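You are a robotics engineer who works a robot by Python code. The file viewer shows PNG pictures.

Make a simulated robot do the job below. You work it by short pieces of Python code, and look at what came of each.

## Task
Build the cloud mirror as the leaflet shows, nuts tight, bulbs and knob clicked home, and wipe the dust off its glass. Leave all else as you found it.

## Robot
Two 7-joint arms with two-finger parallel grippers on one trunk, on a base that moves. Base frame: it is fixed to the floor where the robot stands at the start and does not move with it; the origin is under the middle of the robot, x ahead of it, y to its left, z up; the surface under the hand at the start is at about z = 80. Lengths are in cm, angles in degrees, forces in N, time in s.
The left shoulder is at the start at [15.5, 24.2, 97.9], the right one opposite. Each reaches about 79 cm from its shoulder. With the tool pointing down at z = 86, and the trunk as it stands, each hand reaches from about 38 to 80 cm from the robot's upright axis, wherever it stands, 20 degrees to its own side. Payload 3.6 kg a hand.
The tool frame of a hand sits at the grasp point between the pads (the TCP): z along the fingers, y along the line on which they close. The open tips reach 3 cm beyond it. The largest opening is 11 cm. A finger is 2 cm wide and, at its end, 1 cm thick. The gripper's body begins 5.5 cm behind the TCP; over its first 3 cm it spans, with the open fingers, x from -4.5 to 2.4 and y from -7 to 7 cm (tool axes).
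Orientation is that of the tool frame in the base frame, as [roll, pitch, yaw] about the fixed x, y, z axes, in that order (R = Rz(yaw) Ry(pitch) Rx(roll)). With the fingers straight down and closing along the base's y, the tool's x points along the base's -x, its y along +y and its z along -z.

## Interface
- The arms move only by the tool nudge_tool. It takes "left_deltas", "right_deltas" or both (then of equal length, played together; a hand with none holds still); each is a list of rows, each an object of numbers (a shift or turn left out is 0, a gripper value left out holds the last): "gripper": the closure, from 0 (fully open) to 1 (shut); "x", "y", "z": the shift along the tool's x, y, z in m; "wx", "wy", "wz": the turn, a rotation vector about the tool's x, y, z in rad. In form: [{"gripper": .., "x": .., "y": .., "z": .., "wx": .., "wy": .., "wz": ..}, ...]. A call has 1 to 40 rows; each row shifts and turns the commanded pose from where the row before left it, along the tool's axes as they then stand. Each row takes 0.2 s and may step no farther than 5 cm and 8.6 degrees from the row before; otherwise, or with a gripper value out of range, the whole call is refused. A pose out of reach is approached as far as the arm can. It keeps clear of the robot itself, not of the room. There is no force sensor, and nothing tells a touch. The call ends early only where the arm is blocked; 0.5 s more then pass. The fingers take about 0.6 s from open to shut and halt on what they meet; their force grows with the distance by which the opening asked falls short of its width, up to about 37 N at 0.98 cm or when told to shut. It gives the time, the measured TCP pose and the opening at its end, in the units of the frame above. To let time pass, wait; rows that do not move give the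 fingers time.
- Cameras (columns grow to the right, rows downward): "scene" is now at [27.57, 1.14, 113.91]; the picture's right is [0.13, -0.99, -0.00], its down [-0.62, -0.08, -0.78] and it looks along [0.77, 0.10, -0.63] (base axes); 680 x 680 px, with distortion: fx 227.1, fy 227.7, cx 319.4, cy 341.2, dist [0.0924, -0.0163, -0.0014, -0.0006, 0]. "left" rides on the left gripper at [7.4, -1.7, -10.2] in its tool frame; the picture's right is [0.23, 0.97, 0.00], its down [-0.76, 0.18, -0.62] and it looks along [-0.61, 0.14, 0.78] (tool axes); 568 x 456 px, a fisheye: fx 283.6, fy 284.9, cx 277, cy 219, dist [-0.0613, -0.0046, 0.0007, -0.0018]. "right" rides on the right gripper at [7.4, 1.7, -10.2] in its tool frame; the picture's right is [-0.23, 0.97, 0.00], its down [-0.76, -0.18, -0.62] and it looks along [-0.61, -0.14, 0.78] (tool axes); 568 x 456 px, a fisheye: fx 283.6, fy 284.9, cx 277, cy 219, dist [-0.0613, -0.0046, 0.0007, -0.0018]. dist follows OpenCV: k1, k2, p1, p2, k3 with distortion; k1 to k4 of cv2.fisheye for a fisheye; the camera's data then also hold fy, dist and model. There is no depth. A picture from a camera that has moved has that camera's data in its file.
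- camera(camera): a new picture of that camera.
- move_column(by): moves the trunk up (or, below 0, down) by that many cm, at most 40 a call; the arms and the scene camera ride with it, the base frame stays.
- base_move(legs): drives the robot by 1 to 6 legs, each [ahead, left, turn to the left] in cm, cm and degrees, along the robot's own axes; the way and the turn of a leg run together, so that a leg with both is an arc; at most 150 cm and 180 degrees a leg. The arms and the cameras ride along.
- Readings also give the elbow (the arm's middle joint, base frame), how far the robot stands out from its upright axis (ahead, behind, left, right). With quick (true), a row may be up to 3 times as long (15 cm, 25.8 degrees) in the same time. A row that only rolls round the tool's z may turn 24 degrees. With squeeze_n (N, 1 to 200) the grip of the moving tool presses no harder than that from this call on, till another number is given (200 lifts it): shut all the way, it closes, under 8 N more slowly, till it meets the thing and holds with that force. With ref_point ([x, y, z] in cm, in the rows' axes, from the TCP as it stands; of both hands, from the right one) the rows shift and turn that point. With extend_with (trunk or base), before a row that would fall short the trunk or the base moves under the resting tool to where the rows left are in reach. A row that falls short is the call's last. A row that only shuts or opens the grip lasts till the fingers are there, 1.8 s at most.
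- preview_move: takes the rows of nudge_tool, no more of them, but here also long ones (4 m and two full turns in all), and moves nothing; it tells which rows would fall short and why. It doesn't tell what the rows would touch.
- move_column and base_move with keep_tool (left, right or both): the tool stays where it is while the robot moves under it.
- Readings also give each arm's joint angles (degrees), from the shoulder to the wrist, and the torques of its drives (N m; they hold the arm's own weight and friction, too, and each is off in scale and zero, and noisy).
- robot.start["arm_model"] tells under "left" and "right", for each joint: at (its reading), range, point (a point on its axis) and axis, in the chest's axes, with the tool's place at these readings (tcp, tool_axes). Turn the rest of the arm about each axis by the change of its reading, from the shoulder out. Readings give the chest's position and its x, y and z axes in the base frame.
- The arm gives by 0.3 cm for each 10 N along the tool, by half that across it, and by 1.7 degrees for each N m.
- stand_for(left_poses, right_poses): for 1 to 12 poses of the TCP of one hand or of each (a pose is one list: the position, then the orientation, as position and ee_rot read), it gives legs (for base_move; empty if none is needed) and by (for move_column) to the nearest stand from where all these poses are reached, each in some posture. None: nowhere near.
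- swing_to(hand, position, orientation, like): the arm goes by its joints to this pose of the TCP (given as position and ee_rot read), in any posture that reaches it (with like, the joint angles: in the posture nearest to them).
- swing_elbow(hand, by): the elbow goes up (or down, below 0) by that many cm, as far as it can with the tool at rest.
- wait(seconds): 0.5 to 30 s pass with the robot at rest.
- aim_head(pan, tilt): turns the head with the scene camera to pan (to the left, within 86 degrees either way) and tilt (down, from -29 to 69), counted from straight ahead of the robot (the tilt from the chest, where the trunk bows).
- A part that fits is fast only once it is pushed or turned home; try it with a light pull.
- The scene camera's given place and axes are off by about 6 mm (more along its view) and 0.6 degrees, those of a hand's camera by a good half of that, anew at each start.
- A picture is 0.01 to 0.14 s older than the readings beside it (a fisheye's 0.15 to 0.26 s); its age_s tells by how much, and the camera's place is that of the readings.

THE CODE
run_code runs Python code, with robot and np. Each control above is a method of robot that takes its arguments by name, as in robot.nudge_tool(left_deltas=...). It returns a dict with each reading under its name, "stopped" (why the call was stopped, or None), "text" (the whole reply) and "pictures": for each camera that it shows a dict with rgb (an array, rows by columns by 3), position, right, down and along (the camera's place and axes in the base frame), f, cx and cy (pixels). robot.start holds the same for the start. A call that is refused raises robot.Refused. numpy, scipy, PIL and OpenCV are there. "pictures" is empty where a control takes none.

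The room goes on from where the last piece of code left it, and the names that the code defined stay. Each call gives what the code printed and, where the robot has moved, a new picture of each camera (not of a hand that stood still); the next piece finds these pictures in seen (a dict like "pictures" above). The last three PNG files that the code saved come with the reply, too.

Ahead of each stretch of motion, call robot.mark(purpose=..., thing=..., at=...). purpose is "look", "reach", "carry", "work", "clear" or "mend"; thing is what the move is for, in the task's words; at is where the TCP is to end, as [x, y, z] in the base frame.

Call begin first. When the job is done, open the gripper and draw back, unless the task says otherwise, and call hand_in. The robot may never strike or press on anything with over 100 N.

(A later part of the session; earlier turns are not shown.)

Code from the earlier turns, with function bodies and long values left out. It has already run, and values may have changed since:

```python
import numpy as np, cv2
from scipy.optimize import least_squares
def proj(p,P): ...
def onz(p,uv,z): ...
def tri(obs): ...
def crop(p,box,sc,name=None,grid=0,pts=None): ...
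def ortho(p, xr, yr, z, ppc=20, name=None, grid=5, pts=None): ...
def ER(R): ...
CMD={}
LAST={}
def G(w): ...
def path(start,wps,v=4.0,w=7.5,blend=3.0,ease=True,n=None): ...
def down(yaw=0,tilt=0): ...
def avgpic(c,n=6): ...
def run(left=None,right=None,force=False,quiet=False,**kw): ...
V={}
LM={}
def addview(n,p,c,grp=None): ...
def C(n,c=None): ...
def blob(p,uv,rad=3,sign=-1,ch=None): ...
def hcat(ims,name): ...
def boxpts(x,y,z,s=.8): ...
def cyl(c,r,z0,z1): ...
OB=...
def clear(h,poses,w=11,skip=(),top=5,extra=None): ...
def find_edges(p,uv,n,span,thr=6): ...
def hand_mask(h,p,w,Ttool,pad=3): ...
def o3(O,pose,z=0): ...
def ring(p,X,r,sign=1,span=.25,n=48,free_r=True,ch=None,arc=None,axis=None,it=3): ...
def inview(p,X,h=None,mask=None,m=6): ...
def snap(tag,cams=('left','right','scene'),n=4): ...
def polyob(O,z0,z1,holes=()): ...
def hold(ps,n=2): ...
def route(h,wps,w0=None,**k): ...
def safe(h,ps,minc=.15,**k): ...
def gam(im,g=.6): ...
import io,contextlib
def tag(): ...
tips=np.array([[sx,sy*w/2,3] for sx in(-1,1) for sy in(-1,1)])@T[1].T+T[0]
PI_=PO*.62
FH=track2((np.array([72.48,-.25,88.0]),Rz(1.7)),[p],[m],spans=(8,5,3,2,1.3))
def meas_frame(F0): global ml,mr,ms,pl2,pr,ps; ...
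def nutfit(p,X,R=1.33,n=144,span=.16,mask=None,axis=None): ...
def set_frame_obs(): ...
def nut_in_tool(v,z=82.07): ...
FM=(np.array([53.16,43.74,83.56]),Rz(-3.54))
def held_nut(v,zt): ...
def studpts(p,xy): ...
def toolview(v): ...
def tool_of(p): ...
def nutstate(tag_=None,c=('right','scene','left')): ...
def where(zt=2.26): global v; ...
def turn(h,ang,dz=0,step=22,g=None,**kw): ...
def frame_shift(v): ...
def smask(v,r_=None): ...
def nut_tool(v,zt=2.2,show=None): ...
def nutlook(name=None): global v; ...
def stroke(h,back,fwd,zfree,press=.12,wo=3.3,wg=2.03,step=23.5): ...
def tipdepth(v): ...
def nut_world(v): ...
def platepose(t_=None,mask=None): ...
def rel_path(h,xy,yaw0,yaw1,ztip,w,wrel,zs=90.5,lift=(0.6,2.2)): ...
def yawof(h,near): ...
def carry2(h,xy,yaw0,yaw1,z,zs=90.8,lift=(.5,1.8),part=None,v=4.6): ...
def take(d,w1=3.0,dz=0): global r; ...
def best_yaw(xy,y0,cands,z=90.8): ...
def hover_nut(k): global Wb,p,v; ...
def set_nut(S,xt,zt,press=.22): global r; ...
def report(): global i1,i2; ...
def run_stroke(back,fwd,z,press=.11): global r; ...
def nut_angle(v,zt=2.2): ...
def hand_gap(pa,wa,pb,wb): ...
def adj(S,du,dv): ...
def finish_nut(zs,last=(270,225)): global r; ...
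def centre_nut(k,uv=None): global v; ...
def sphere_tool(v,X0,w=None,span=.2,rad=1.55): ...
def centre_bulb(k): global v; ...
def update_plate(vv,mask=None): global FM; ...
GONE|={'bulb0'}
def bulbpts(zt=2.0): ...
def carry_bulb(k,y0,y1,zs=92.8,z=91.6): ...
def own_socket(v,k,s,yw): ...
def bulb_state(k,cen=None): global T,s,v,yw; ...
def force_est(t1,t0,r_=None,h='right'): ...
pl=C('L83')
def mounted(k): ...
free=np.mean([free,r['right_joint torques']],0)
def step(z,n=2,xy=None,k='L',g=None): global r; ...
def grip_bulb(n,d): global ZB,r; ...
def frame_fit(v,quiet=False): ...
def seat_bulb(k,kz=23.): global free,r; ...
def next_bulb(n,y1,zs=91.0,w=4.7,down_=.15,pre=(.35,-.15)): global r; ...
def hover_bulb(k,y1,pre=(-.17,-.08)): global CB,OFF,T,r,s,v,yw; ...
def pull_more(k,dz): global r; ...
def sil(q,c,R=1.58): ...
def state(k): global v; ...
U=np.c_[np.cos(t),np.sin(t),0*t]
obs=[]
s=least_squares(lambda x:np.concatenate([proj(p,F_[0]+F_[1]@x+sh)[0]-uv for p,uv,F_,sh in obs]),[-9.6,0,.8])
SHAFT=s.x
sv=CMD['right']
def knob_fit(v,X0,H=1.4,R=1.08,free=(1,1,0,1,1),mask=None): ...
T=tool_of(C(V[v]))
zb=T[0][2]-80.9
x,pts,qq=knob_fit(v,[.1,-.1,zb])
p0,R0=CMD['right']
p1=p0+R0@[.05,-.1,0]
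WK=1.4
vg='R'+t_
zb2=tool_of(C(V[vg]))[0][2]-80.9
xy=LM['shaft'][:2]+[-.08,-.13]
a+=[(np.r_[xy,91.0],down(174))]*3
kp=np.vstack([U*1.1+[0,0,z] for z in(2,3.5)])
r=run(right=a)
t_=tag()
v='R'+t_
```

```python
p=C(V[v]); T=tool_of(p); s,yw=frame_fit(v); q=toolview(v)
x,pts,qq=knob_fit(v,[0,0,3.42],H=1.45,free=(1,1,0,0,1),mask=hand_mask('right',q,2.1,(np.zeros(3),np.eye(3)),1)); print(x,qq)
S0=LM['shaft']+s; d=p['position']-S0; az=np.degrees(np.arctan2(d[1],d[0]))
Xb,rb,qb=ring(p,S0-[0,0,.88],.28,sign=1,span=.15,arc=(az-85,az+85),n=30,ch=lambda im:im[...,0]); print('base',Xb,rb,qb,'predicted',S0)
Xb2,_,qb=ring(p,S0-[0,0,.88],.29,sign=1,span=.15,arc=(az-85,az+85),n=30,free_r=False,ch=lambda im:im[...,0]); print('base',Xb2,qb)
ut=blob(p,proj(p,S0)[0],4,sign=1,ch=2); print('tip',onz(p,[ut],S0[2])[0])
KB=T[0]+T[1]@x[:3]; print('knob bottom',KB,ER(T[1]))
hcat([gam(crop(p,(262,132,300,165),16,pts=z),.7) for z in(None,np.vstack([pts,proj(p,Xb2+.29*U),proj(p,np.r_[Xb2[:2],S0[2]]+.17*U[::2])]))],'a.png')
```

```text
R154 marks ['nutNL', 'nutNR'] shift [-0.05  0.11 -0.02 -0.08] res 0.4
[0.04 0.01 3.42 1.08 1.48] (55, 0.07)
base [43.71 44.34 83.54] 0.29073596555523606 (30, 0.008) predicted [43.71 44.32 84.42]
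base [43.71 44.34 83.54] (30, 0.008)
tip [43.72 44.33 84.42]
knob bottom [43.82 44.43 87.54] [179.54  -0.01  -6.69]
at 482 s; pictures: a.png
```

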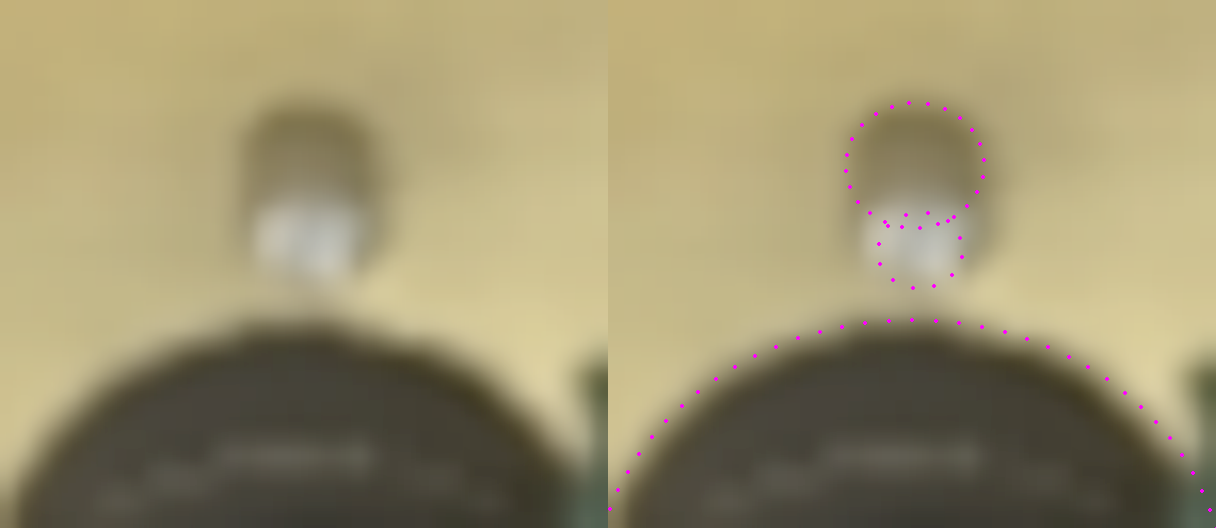

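```python
def kstate():
    global v
    b=io.StringIO()
    with contextlib.redirect_stdout(b):
        t_=tag(); snap(t_,('right','scene')); v='R'+t_; T_=tool_of(C(V[v])); s_,_=frame_fit(v)
        xk=knob_fit(v,[.04,0,3.42],H=1.48,free=(0,1,1,0,0),mask=hand_mask('right',toolview(v),2.1,(np.zeros(3),np.eye(3)),1))[0]
    W=T_[0]+T_[1]@xk[:3]-s_-np.r_[LM['shaft'][:2],83.56]; F=force_est(r['right_joint torques'],free)[0]
    print('knob bottom - shaft foot',W,'in tool',xk[:3],'F',F.round(1),'read z',r['right_position'][2],'cmd %.2f'%CMD['right'][0][2],b.getvalue().split('shift')[0].strip()); return W,F
p0,R0=CMD['right']; free=r['right_joint torques']
r=run(right=hold([(p0+np.r_[-.085,-.095,-3.45*x],R0) for x in(.18,.45,.7,.85,.94,1)],1),quiet=True); W,F=kstate()
```

```text
knob bottom - shaft foot [0.02 0.03 0.68] in tool [0.04 0.01 3.42] F [-0.5 -2.   0.9] read z 87.52 cmd 87.55 R155 marks ['nutNL', 'nutNR']
at 484 s; pictures: scene, right
```

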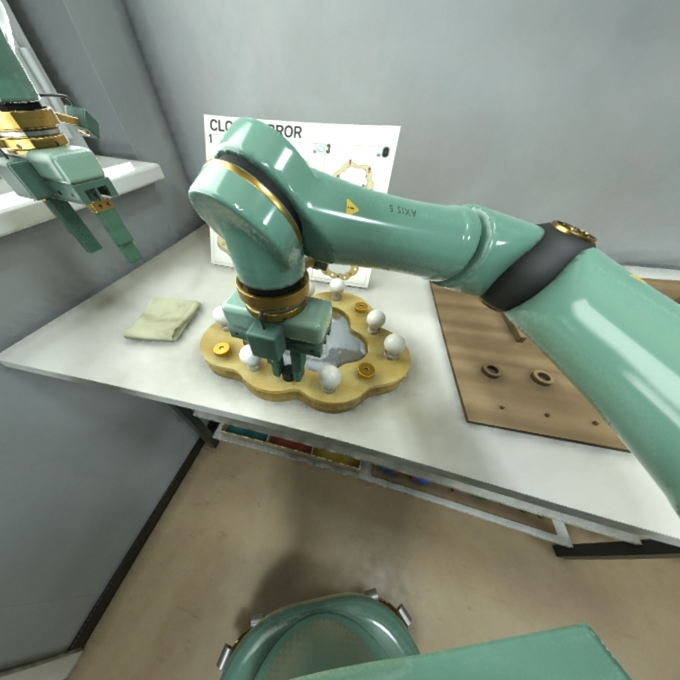

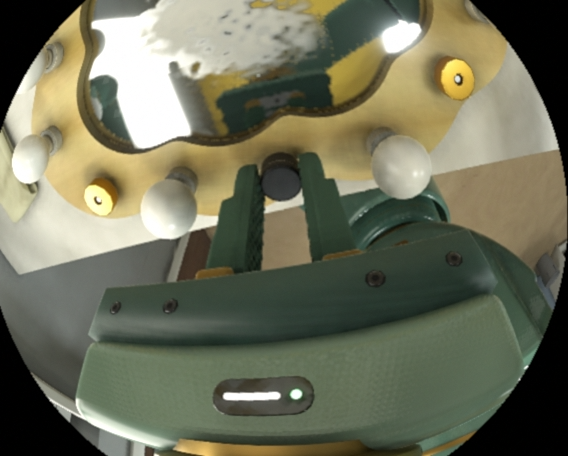

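```python
free=r['right_joint torques']; p0,R0=CMD['right']
robot.mark(purpose='work',thing='knob',at=np.r_[LM['shaft'][:2],87.0].tolist())
r=run(right=hold([(p0-[0,0,z],R0) for z in(.35,.7,.95)],1),quiet=True); W,F=kstate()
```

```text
knob bottom - shaft foot [ 0.05 -0.03  0.01] in tool [0.04 0.01 3.42] F [-2.   1.9 -8.2] read z 86.98 cmd 86.60 R156 marks ['nutNL', 'nutNR']
at 485 s; pictures: scene, right
```

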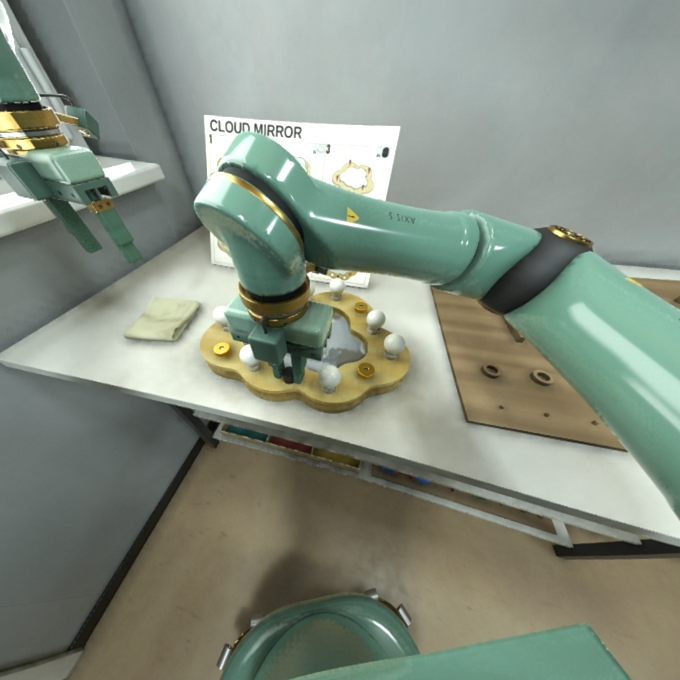

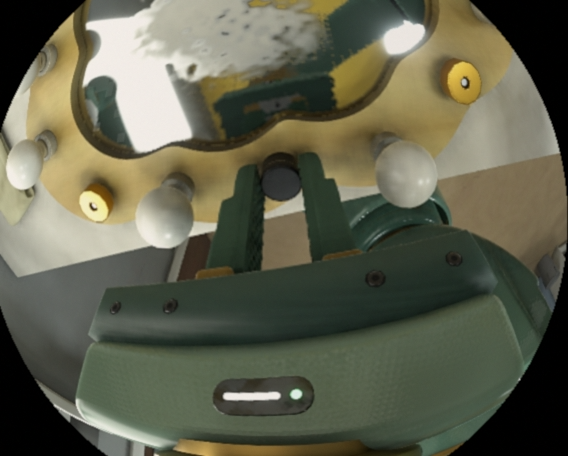

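```python
p0,R0=CMD['right']
r=run(right=hold([(p0-[0,0,.32],R0)],1),quiet=True); W,F=kstate()
p1=CMD['right'][0]; up=(3.0-F[2])/26
r=run(right=hold([(p1+[0,0,up*x],R0) for x in(.6,1)],2),quiet=True); W,F=kstate()
```

```text
knob bottom - shaft foot [ 0.05 -0.01  0.  ] in tool [0.04 0.02 3.41] F [ -3.    2.4 -19. ] read z 87.0 cmd 86.28 R157 marks ['nutNL', 'nutNR']
knob bottom - shaft foot [ 0.05 -0.01  0.04] in tool [0.04 0.01 3.36] F [-1.3  2.1  3. ] read z 86.99 cmd 87.13 R158 marks ['nutNL', 'nutNR']
at 486 s; pictures: scene
```

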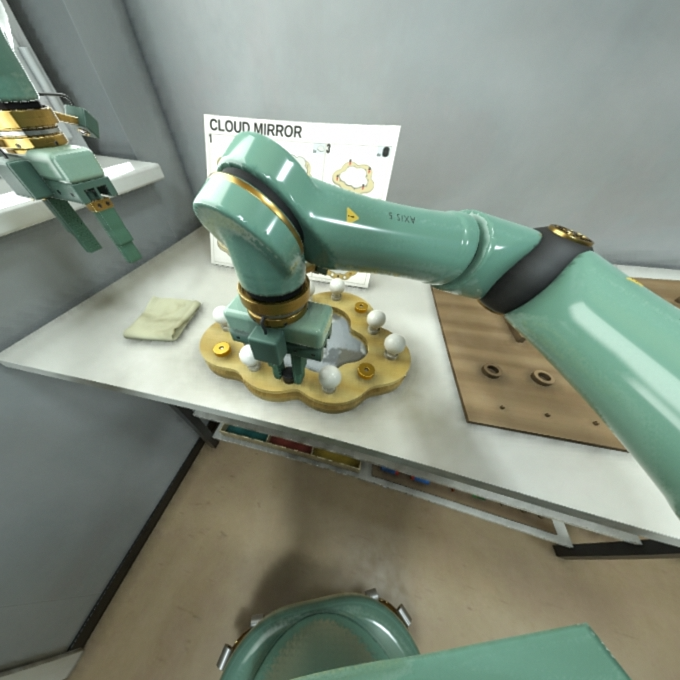

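```python
p1,R0=CMD['right']
r=run(right=hold([(p1+[.01,-.02,.06],R0)],1),quiet=True); W,F=kstate()
for c in('left',):
    P=avgpic('left',8); addview('Lcl',P,'left')
gam(crop(V['Lcl'],(220,30,390,200),6),.9).save('a.png')
ps=C('S152'); gam(crop(ps,(110,285,215,355),9),.9).save('b.png')
gam(crop(V['R108'],(0,60,110,200),6),.9).save('c.png')
```

```text
knob bottom - shaft foot [ 0.04 -0.02  0.06] in tool [0.04 0.01 3.36] F [-0.4 -1.   5.3] read z 87.04 cmd 87.19 R159 marks ['nutNL', 'nutNR']
at 487 s; pictures: scene, a.png, b.png, c.png
```

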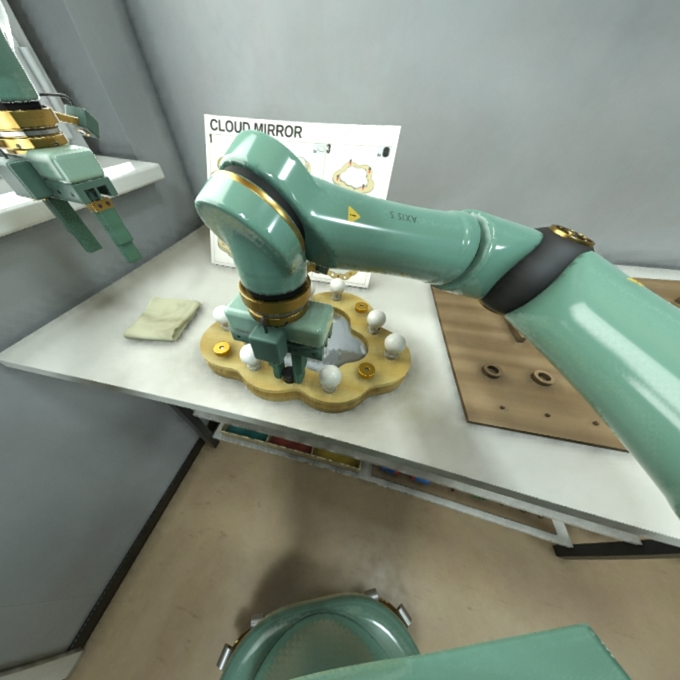

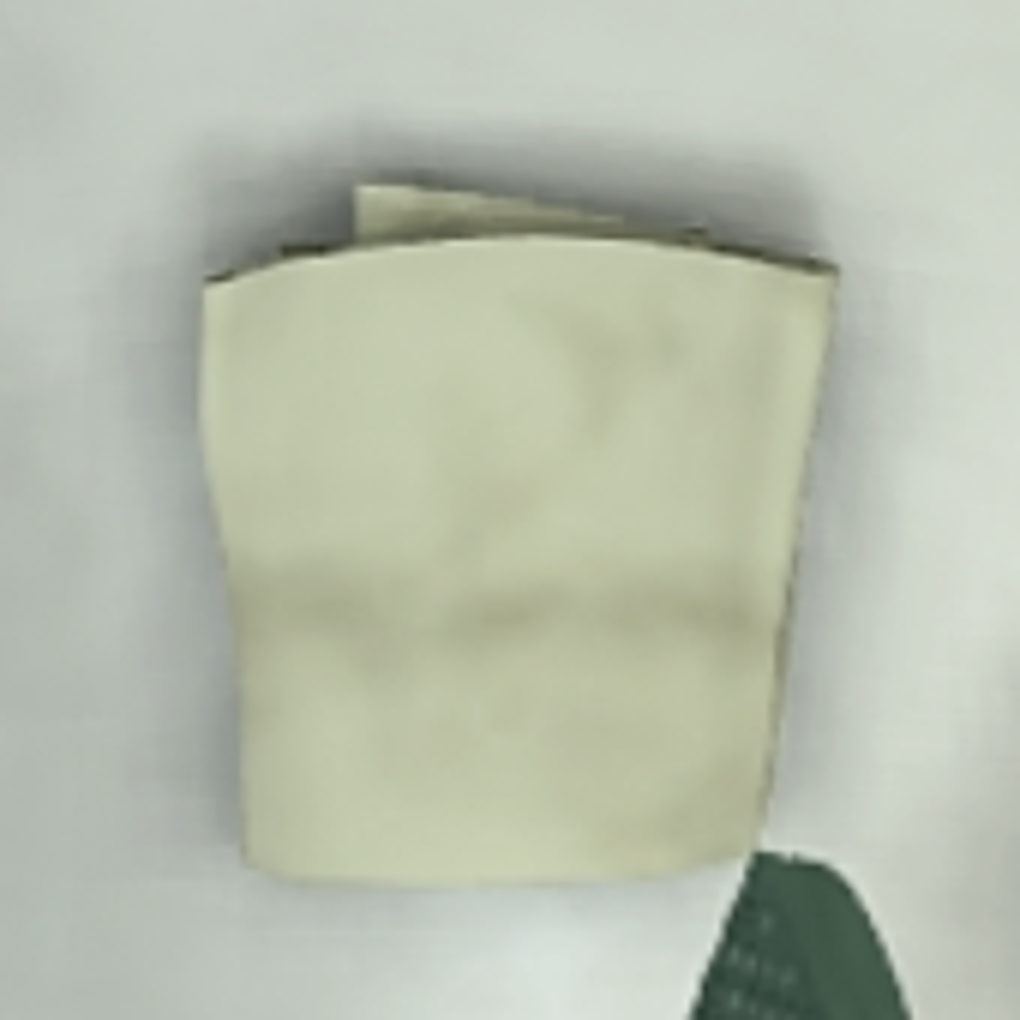

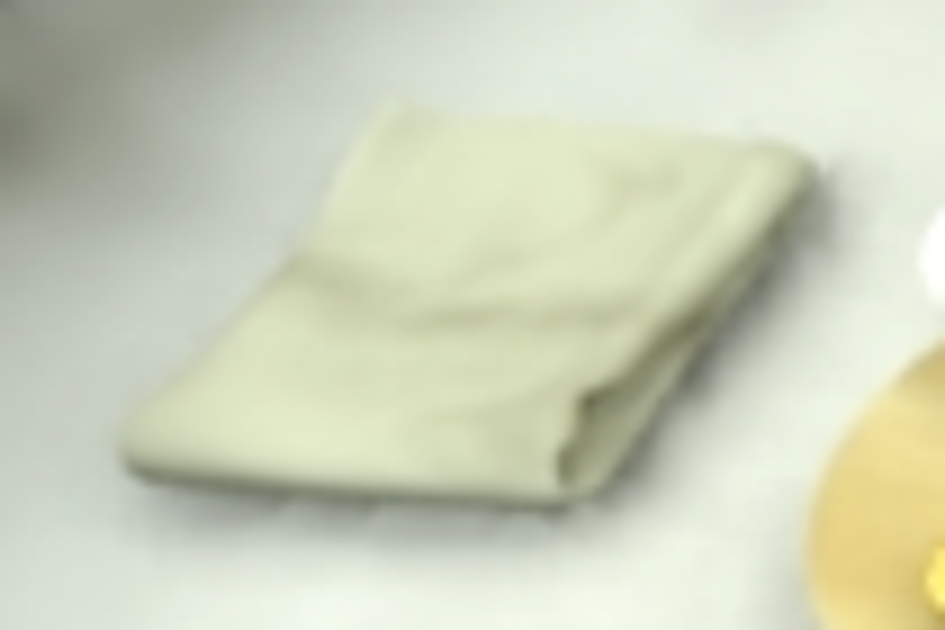

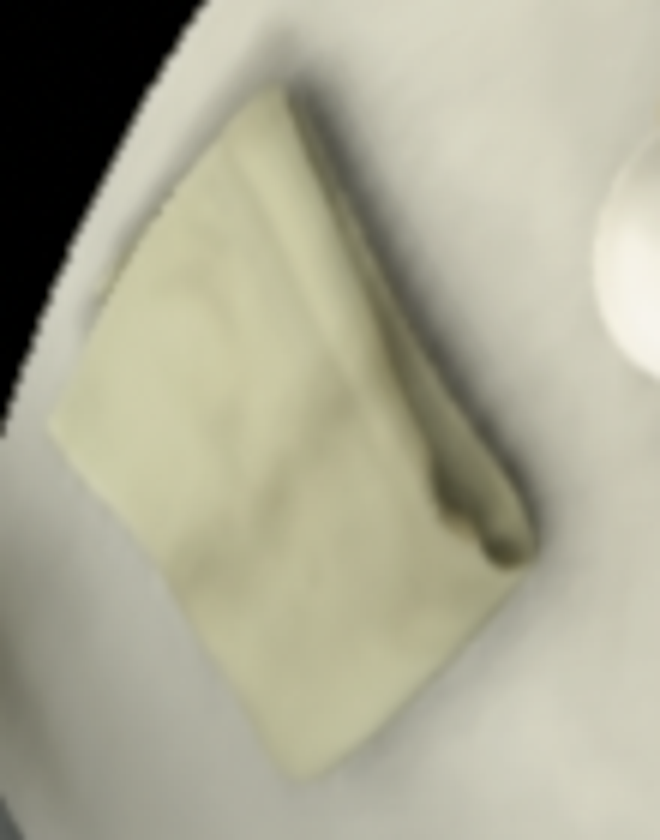

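```python
def regview(vv):
    p=C(V[vv])
    if vv[0]!='R': return C(vv)
    with contextlib.redirect_stdout(io.StringIO()): s,yw=frame_fit(vv,True)
    q=dict(p); q['position']=np.array(p['position'])-s; return q
ims=[]
for vv in('R147','R138','R116','S152'):
    ims.append(gam(ortho(regview(vv),(44,63),(31,56),82.52,ppc=15,pts=o3(PI_,FM)[::4]),1.2))
hcat(ims,'a.png')
ims=[]
for vv in('R101','R82','R69','R59'):
    ims.append(gam(ortho(regview(vv),(44,63),(31,56),82.52,ppc=15,pts=o3(PI_,FM)[::4]),1.2))
hcat(ims,'b.png')
hcat([gam(ortho(C(vv) if vv!='R82' else regview(vv),(44,64),(62,82),82.0,ppc=22),.9) for vv in('Lcl','R82','S152')],'c.png')
```

```text
at 487 s; pictures: a.png, b.png, c.png
```

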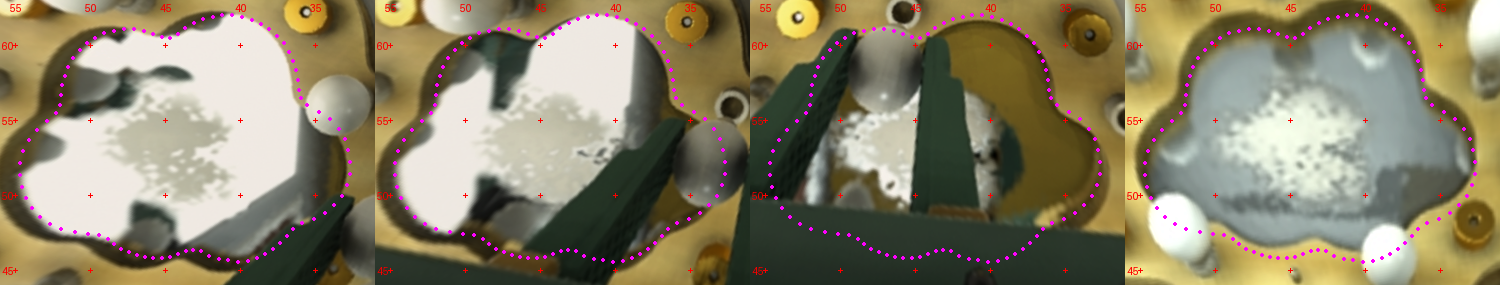

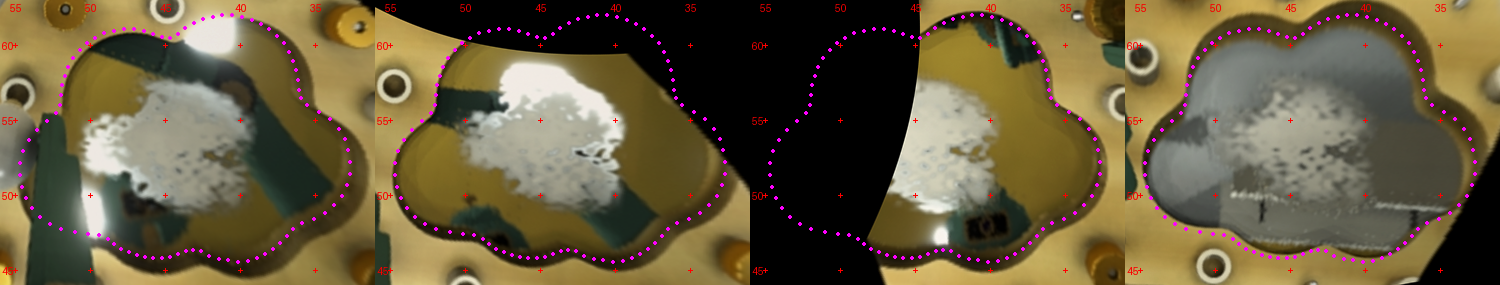

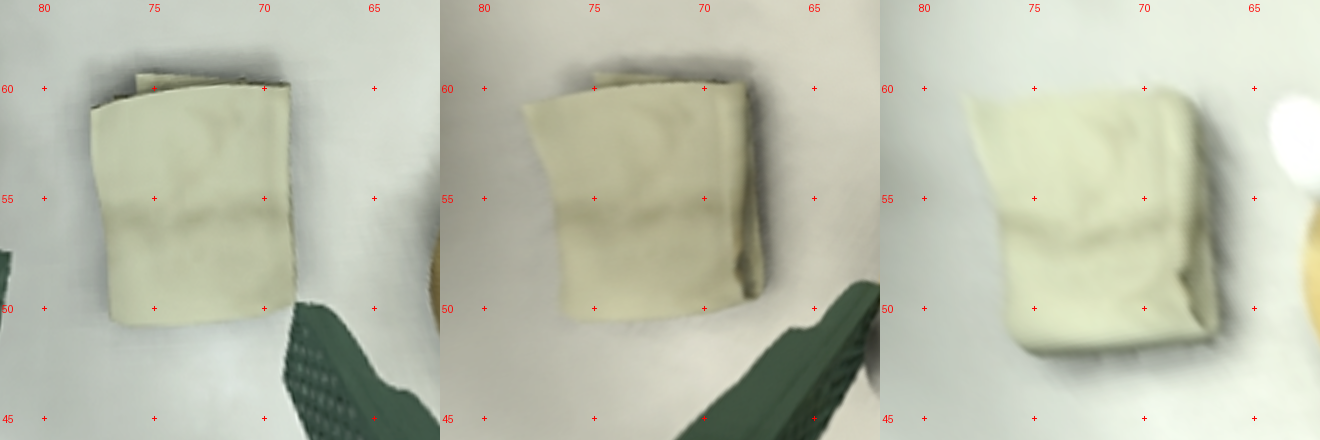

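```python
VW={'Lcl':C('Lcl'),'R82':regview('R82'),'S152':C('S152')}
def o2(px,k): return np.array([64-px[1]/22,82-(px[0]-440*k)/22,82.0])
for nm,pp in {'far right':[(290,85),(743,83),None],'far left':[(92,108),(523,105),(963,95)],'near left':[(112,320),(566,318),None],'flap':[(136,74),(594,74),None],'crease':[(205,212),(660,210),(1095,232)],'near right':[(295,300),(760,293),None]}.items():
    print(nm,tri([(p,proj(p,o2(q,k))[0]) for k,(p,q) in enumerate(zip(VW.values(),pp)) if q]))
ims=[]
for vv in('R84','R111','R60','R52','R50'):
    p=regview(vv); X=np.array([54.8,73,81]); 
    if inview(p,X): u=proj(p,X)[0].astype(int); ims.append(gam(crop(p,(max(0,u[0]-65),u[1]-75,max(0,u[0]-65)+130,u[1]+75),3),.8))
hcat(ims[:4],'a.png')
print(CMD['left'],LAST['left_joint angles'])
```

```text
far right (array([60.15, 68.63, 81.42]), [array([ 0.3, -0.9]), array([0.4, 1. ])])
far left (array([59.22, 77.75, 82.4 ]), [array([ 0.5, -0.6]), array([0.1, 0.1]), array([-0.4,  0. ])])
near left (array([49.19, 76.92, 81.42]), [array([ 0. , -0.5]), array([0.2, 0.5])])
flap (array([60.62, 75.79, 81.22]), [array([ 0.1, -0.6]), array([0.2, 0.5])])
crease (array([54.12, 72.7 , 81.34]), [array([-1.3, -0. ]), array([-0.1,  1.9]), array([ 1.6, -0.1])])
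near right (array([49.95, 68.23, 80.83]), [array([ 0.2, -1.7]), array([0.6, 1.8])])
[array([56., 76., 96.]), array([[ 0.98, -0.17, -0.  ],
       [-0.17, -0.98, -0.  ],
       [-0.  ,  0.  , -1.  ]])] [147.1, 27.6, -125.7, 61.0, -90.6, 110.4, -39.4]
at 487 s; pictures: a.png
```

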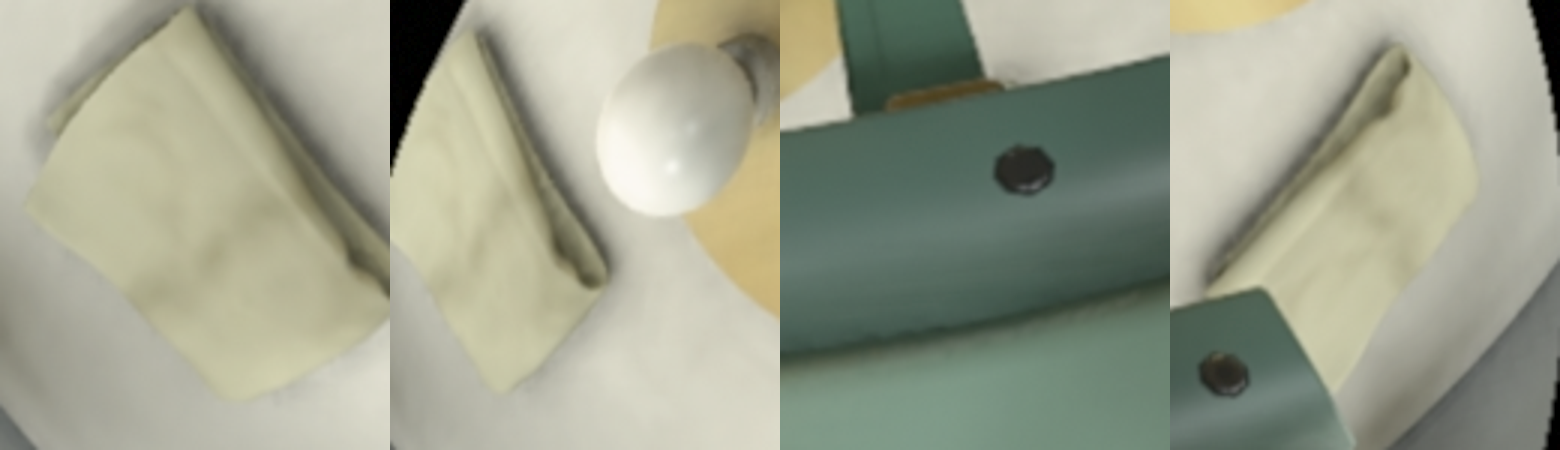

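```python
OB['onknob']=cyl(LM['shaft'],1.1,83,85.1); OB.pop('shaft',None)
p0,R0=CMD['right']; p0=p0-[0,0,.17]
aR=[(p0,R0,G(3.2))]*2+[(p0+[0,0,z],R0,G(3.2)) for z in(.7,2.2)]
aR+=path(aR[-1],[(np.r_[p0[:2],94],R0,G(3.2)),(np.array([52,17,96.]),down(174),G(5))],v=4.6,blend=3)
CLC=np.array([54.8,72.85]); OB['cloth']=polyob(np.array([[49.2,68.3],[60.3,68.5],[60.6,77.7],[49.2,77.0]]),80.3,82.0)
aL=route('left',[(np.r_[CLC,89.5],down(183),G(11)),(np.r_[CLC,86.2],down(183),G(11))],v=2.2,blend=2); aL=hold(aL,2)
aL=[(CMD['left'][0],CMD['left'][1])]*(len(aR)-len(aL))+aL if len(aR)>len(aL) else aL
safe('right',aR[2:],minc=.3); safe('left',aL,minc=.3); print(min(hand_gap(a,4,b,11) for a,b in zip(aR,aL)),len(aR),len(aL))
robot.mark(purpose='reach',thing='cloth',at=np.r_[CLC,83.75].tolist())
r=run(left=aL,right=aR); t_=tag(); snap(t_,n=6)
pl=C('L'+t_); T=tool_of(pl); print(T[0],ER(T[1]))
tips=np.array([[sx,sy*5.5,3+T[0][2]-3-81.3] for sx in(-1,1) for sy in(-1,1)])@T[1].T+T[0]
gam(ortho(pl,(46,64),(64,82),81.3,ppc=40,grid=1,pts=tips),.8).save('a.png')
```

```text
right clear [(('tip', 'onknob'), (0.24, 0)), (('tip', 'frame'), (1.12, 0)), (('finger', 'inNR'), (1.22, 0))]
Traceback (most recent call last):
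  File "code192", line 8, in <module>
    safe('right',aR[2:],minc=.3); safe('left',aL,minc=.3); print(min(hand_gap(a,4,b,11) for a,b in zip(aR,aL)),len(aR),len(aL))
    ~~~~^^^^^^^^^^^^^^^^^^^^^^^^
  File "code64", line 8, in safe
    c=clear(h,ps,**k); print(h,'clear',c[:3]); assert c[0][1][0]>minc,c
                                                      ^^^^^^^^^^^^^^^
AssertionError: [(('tip', 'onknob'), (0.24, 0)), (('tip', 'frame'), (1.12, 0)), (('finger', 'inNR'), (1.22, 0)), (('tip', 'inNR'), (1.69, 0)), (('finger', 'inNL'), (1.69, 0))]
at 487 s; pictures: none, as the robot has not moved
```

```python
safe('right',aR[2:],minc=.2); safe('left',aL,minc=.3); print(min(hand_gap(a,4,b,11) for a,b in zip(aR,aL)),len(aR),len(aL))
robot.mark(purpose='reach',thing='cloth',at=np.r_[CLC,83.75].tolist())
r=run(left=aL,right=aR); t_=tag(); snap(t_,n=6)
pl=C('L'+t_); T=tool_of(pl); print(T[0],ER(T[1]))
tips=np.array([[sx,sy*5.5,T[0][2]-81.3] for sx in(-1,1) for sy in(-1,1)])@T[1].T+T[0]
gam(ortho(pl,(46,64),(64,82),81.3,ppc=40,grid=1,pts=tips),.8).save('a.png')
```

```text
right clear [(('tip', 'onknob'), (0.24, 0)), (('tip', 'frame'), (1.12, 0)), (('finger', 'inNR'), (1.22, 0))]
left clear [(('tip', 'cloth'), (1.56, 10)), (('tip', 'table'), (2.9, 10)), (('finger', 'cloth'), (3.54, 10))]
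18.960962140565112 13 13
t 489.9 stopped None
left [54.7, 72.72, 86.18] [179.9, 0.1, 3.3] w 10.99 q [139.1, 32.8, -122.2, 77.9, -92.8, 95.4, -7.2] cmd-meas [0.1  0.13 0.02] [ 0.1 -0.1 -0.3]
right [51.6, 17.31, 96.06] [-180.0, -0.1, -6.6] w 4.97 q [129.0, 62.0, -74.7, 121.3, -123.2, 143.8, 32.3] cmd-meas [ 0.4  -0.31 -0.06] [0.  0.1 0.6]
[54.63 72.59 86.21] [179.93   0.19   3.31]
at 490 s; pictures: scene, right, left, a.png
```

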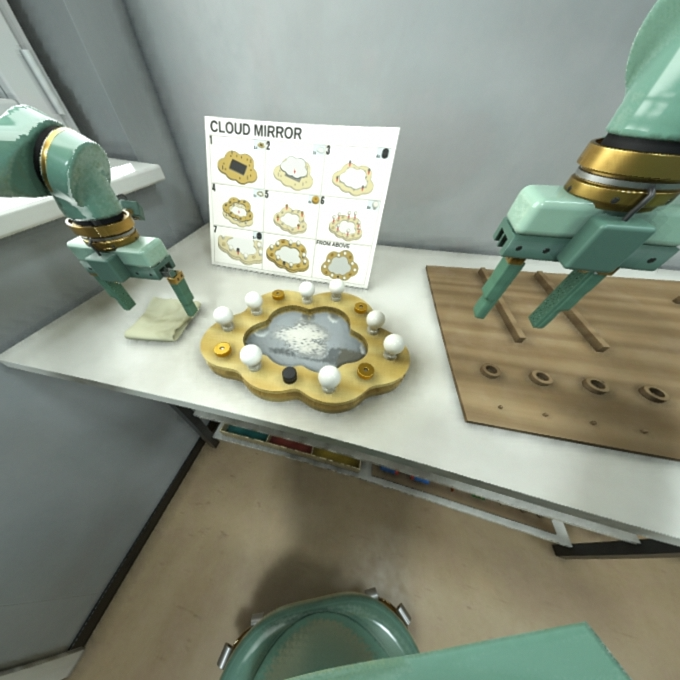

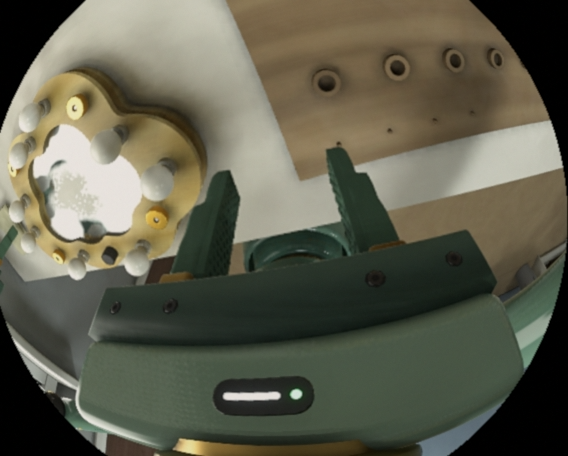

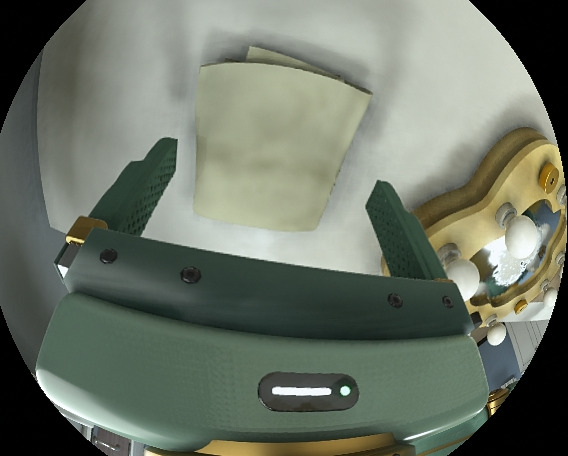

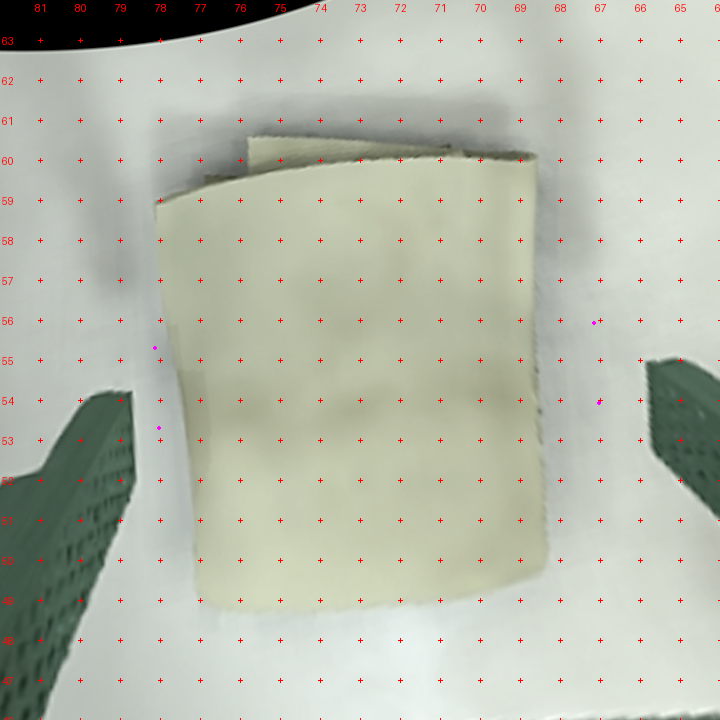

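```python
p0,R0=CMD['left']; p1=np.array([p0[0],p0[1]+.38,83.72])
a=[(p0+(p1-p0)*[1,1,.35],R0),(p0+(p1-p0)*[1,1,.8],R0),(p1,R0),(p1,R0,G(10.2)),(p1,R0,G(8.2)),(p1,R0,G(8.2)),(p1,R0,G(8.2))]
r=run(left=a); print(r['left_joint torques']); t_=tag(); snap(t_,n=4); CLOTH0=(p1.copy(),R0.copy())
```

```text
t 492.2 stopped None
left [54.71, 72.96, 83.74] [-179.9, -0.3, 3.2] w 8.18 q [136.5, 33.7, -122.1, 78.9, -93.8, 92.1, -5.3] cmd-meas [ 0.09  0.27 -0.02] [-0.1  0.3 -0.2]
[11.96, -1.34, 4.58, -1.75, 0.01, -0.06, -0.06]
at 492 s; pictures: scene, left
```

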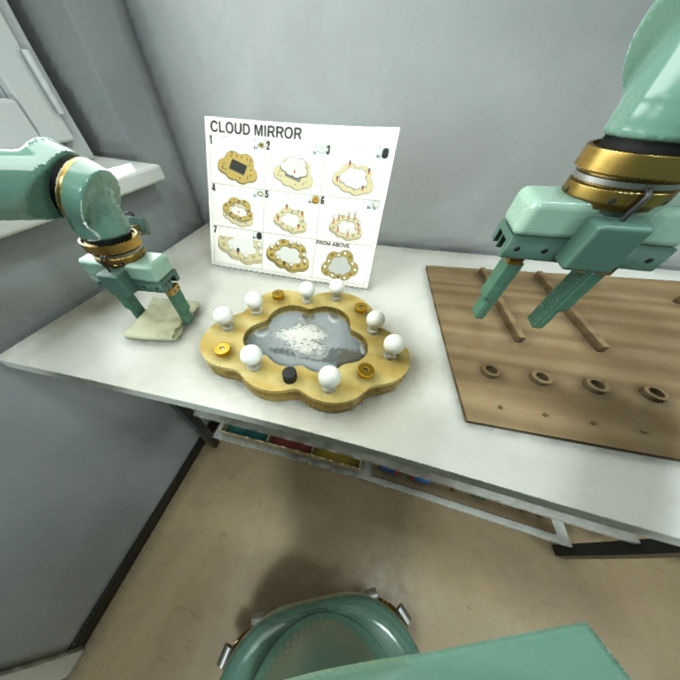

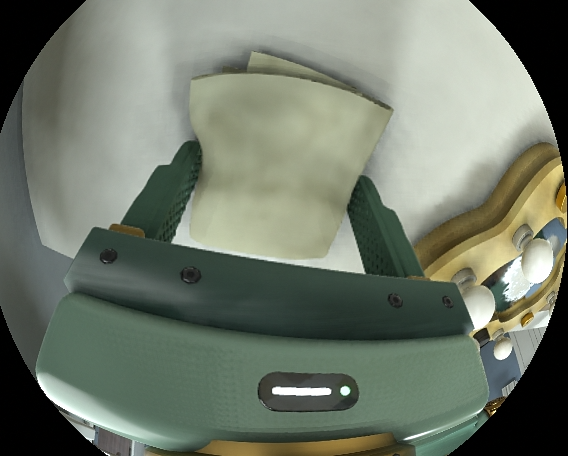

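```python
p1,R0=CMD['left']
r=run(left=[(p1,R0,1.0),(p1,R0,1.0)],squeeze_n=15); print(r['left_joint torques']); t_=tag(); snap(t_,n=4)
gam(crop(V['S'+t_],(100,270,220,360),8),.9).save('a.png')
```

```text
t 496.4 stopped None
left [54.75, 72.97, 83.72] [180.0, 0.0, 3.3] w 1.59 q [136.3, 33.5, -122.1, 78.3, -93.7, 92.4, -5.7] cmd-meas [0.05 0.26 0.  ] [ 0.   0.  -0.3]
[11.39, -1.87, 4.04, -1.26, -0.02, -0.08, 0.0]
at 496 s; pictures: scene, left, a.png
```

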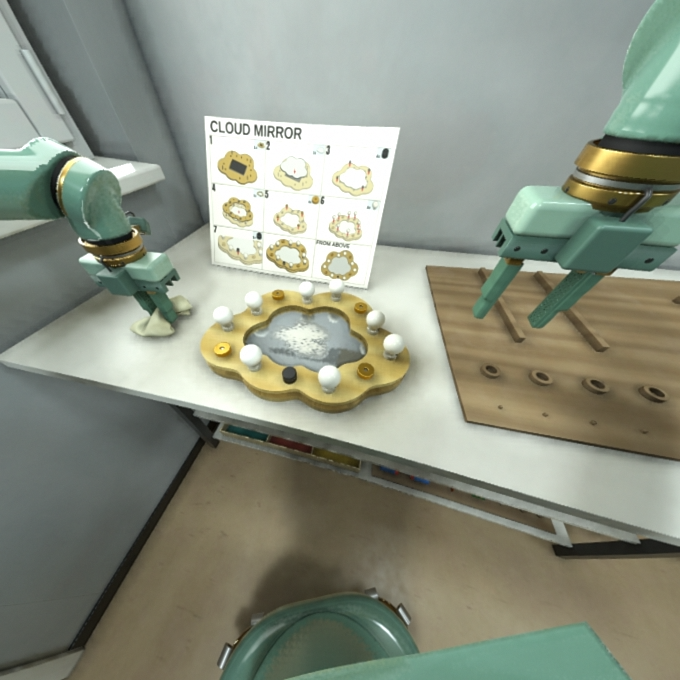

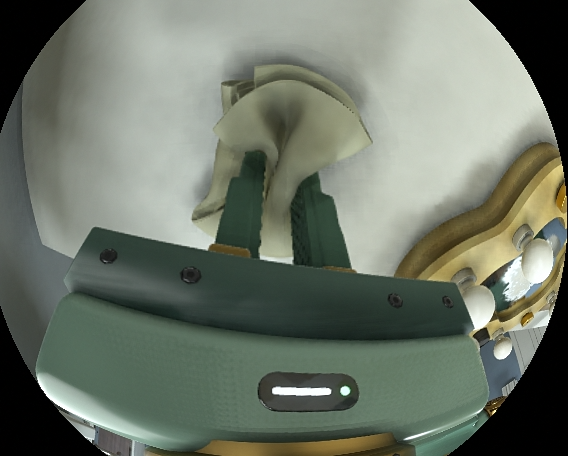

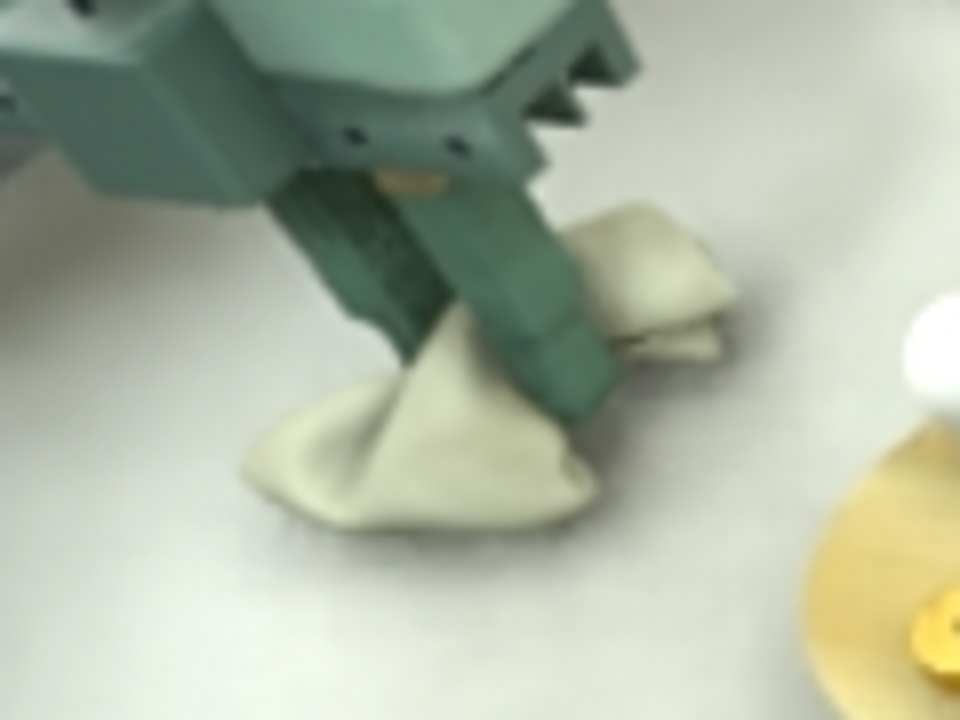

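```python
import time; t0_=time.time()
OB.pop('cloth',None); p1,R0=CMD['left']
robot.mark(purpose='carry',thing='cloth',at=[53.3,44.5,86.5])
a=[(p1+[0,0,.5],R0),(p1+[0,0,2],R0)]; a+=path(a[-1],[(np.r_[p1[:2],91],R0),(np.array([54.5,69,96.]),R0)],v=3.5,blend=3)
r=run(left=hold(a,1),squeeze_n=25); t_=tag(); snap(t_,n=3); print(time.time()-t0_)
gam(crop(V['S'+t_],(60,180,220,340),6),.9).save('a.png')
```

```text
t 498.9 stopped None
left [54.46, 68.87, 95.9] [-179.9, 0.1, 3.3] w 1.46 q [148.5, 27.6, -120.3, 74.3, -91.1, 107.9, -11.4] cmd-meas [0.04 0.13 0.1 ] [-0.1 -0.1 -0.3]
33.769285917282104
at 499 s; pictures: scene, left, a.png
```

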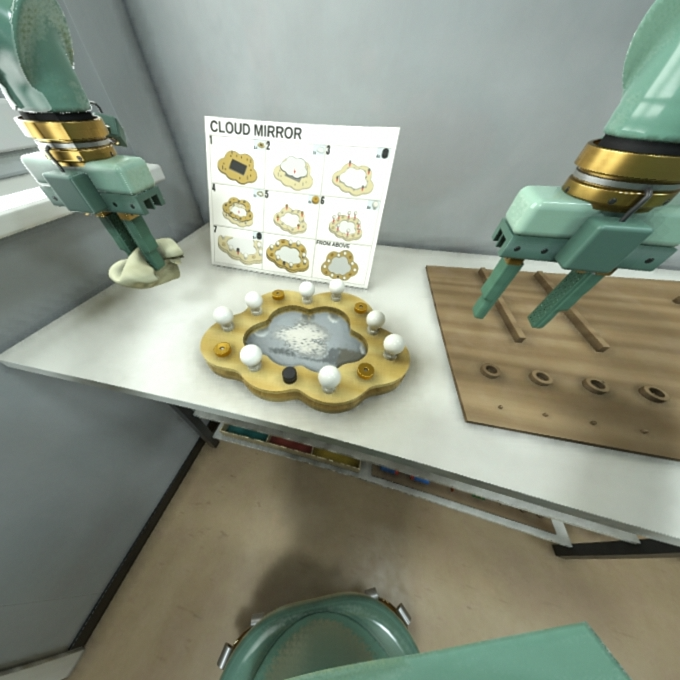

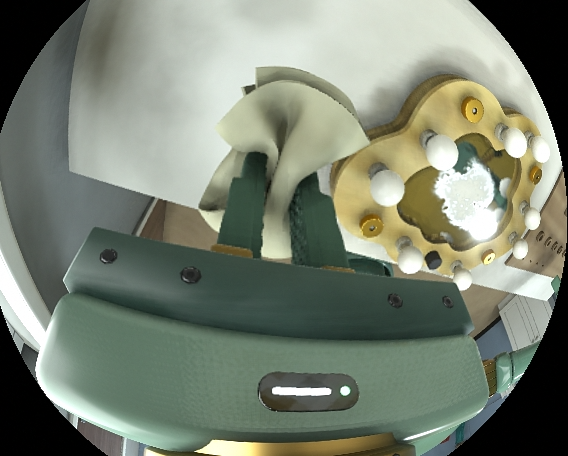

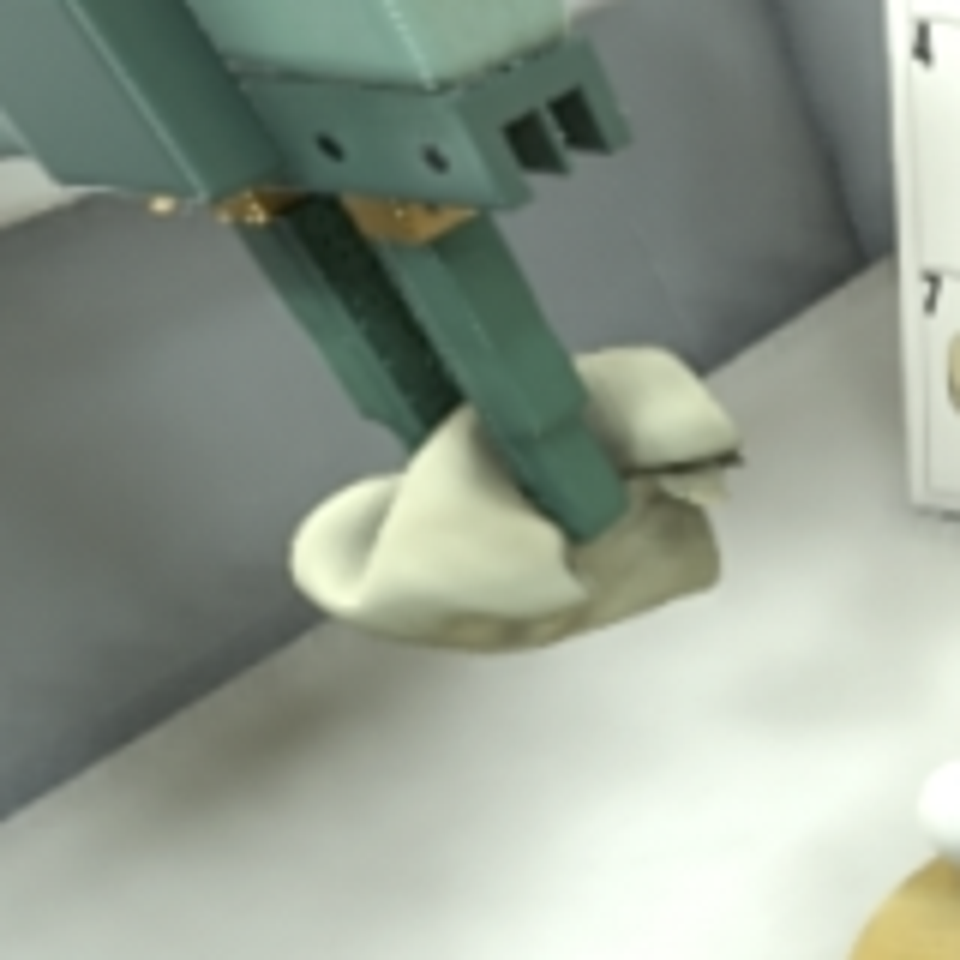

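```python
p1,R0=CMD['left']; DC_=np.array([53.4,44.7]); R1=down(183)
a=path((p1,R0),[(np.r_[54,54,95.5],R1),(np.r_[DC_,94.5],R1),(np.r_[DC_,87.0],R1)],v=4,blend=3.5); a=hold(a,1)
cp=boxpts((-5.5,5.5),(-4.5,4.5),(1,5.2),.7)
print(clear('left',a,w=1.5,extra=cp,skip=('glass','plate','frame','table'))[:4],min(hand_gap(CMD['right'],5,b,2) for b in a))
r=run(left=a); freeL=r['left_joint torques']; print(freeL); t_=tag(); snap(t_,n=3)
gam(crop(V['S'+t_],(220,270,400,400),5.5),.9).save('a.png')
```

```text
[(('held', 'inNL'), (1.5, 7)), (('held', 'inLT'), (1.76, 5)), (('held', 'sockNL'), (2.02, 10)), (('held', 'inL'), (2.16, 4))] 13.102421840800803
t 501.3 stopped None
left [53.29, 44.49, 86.97] [-179.9, 0.1, 3.3] w 1.46 q [138.4, 4.8, -109.3, 84.3, -89.4, 92.7, 29.5] cmd-meas [0.11 0.21 0.03] [-0.1 -0.1 -0.3]
[11.32, 2.92, 4.72, -1.9, 0.06, -0.06, -0.1]
at 501 s; pictures: scene, left, a.png
```

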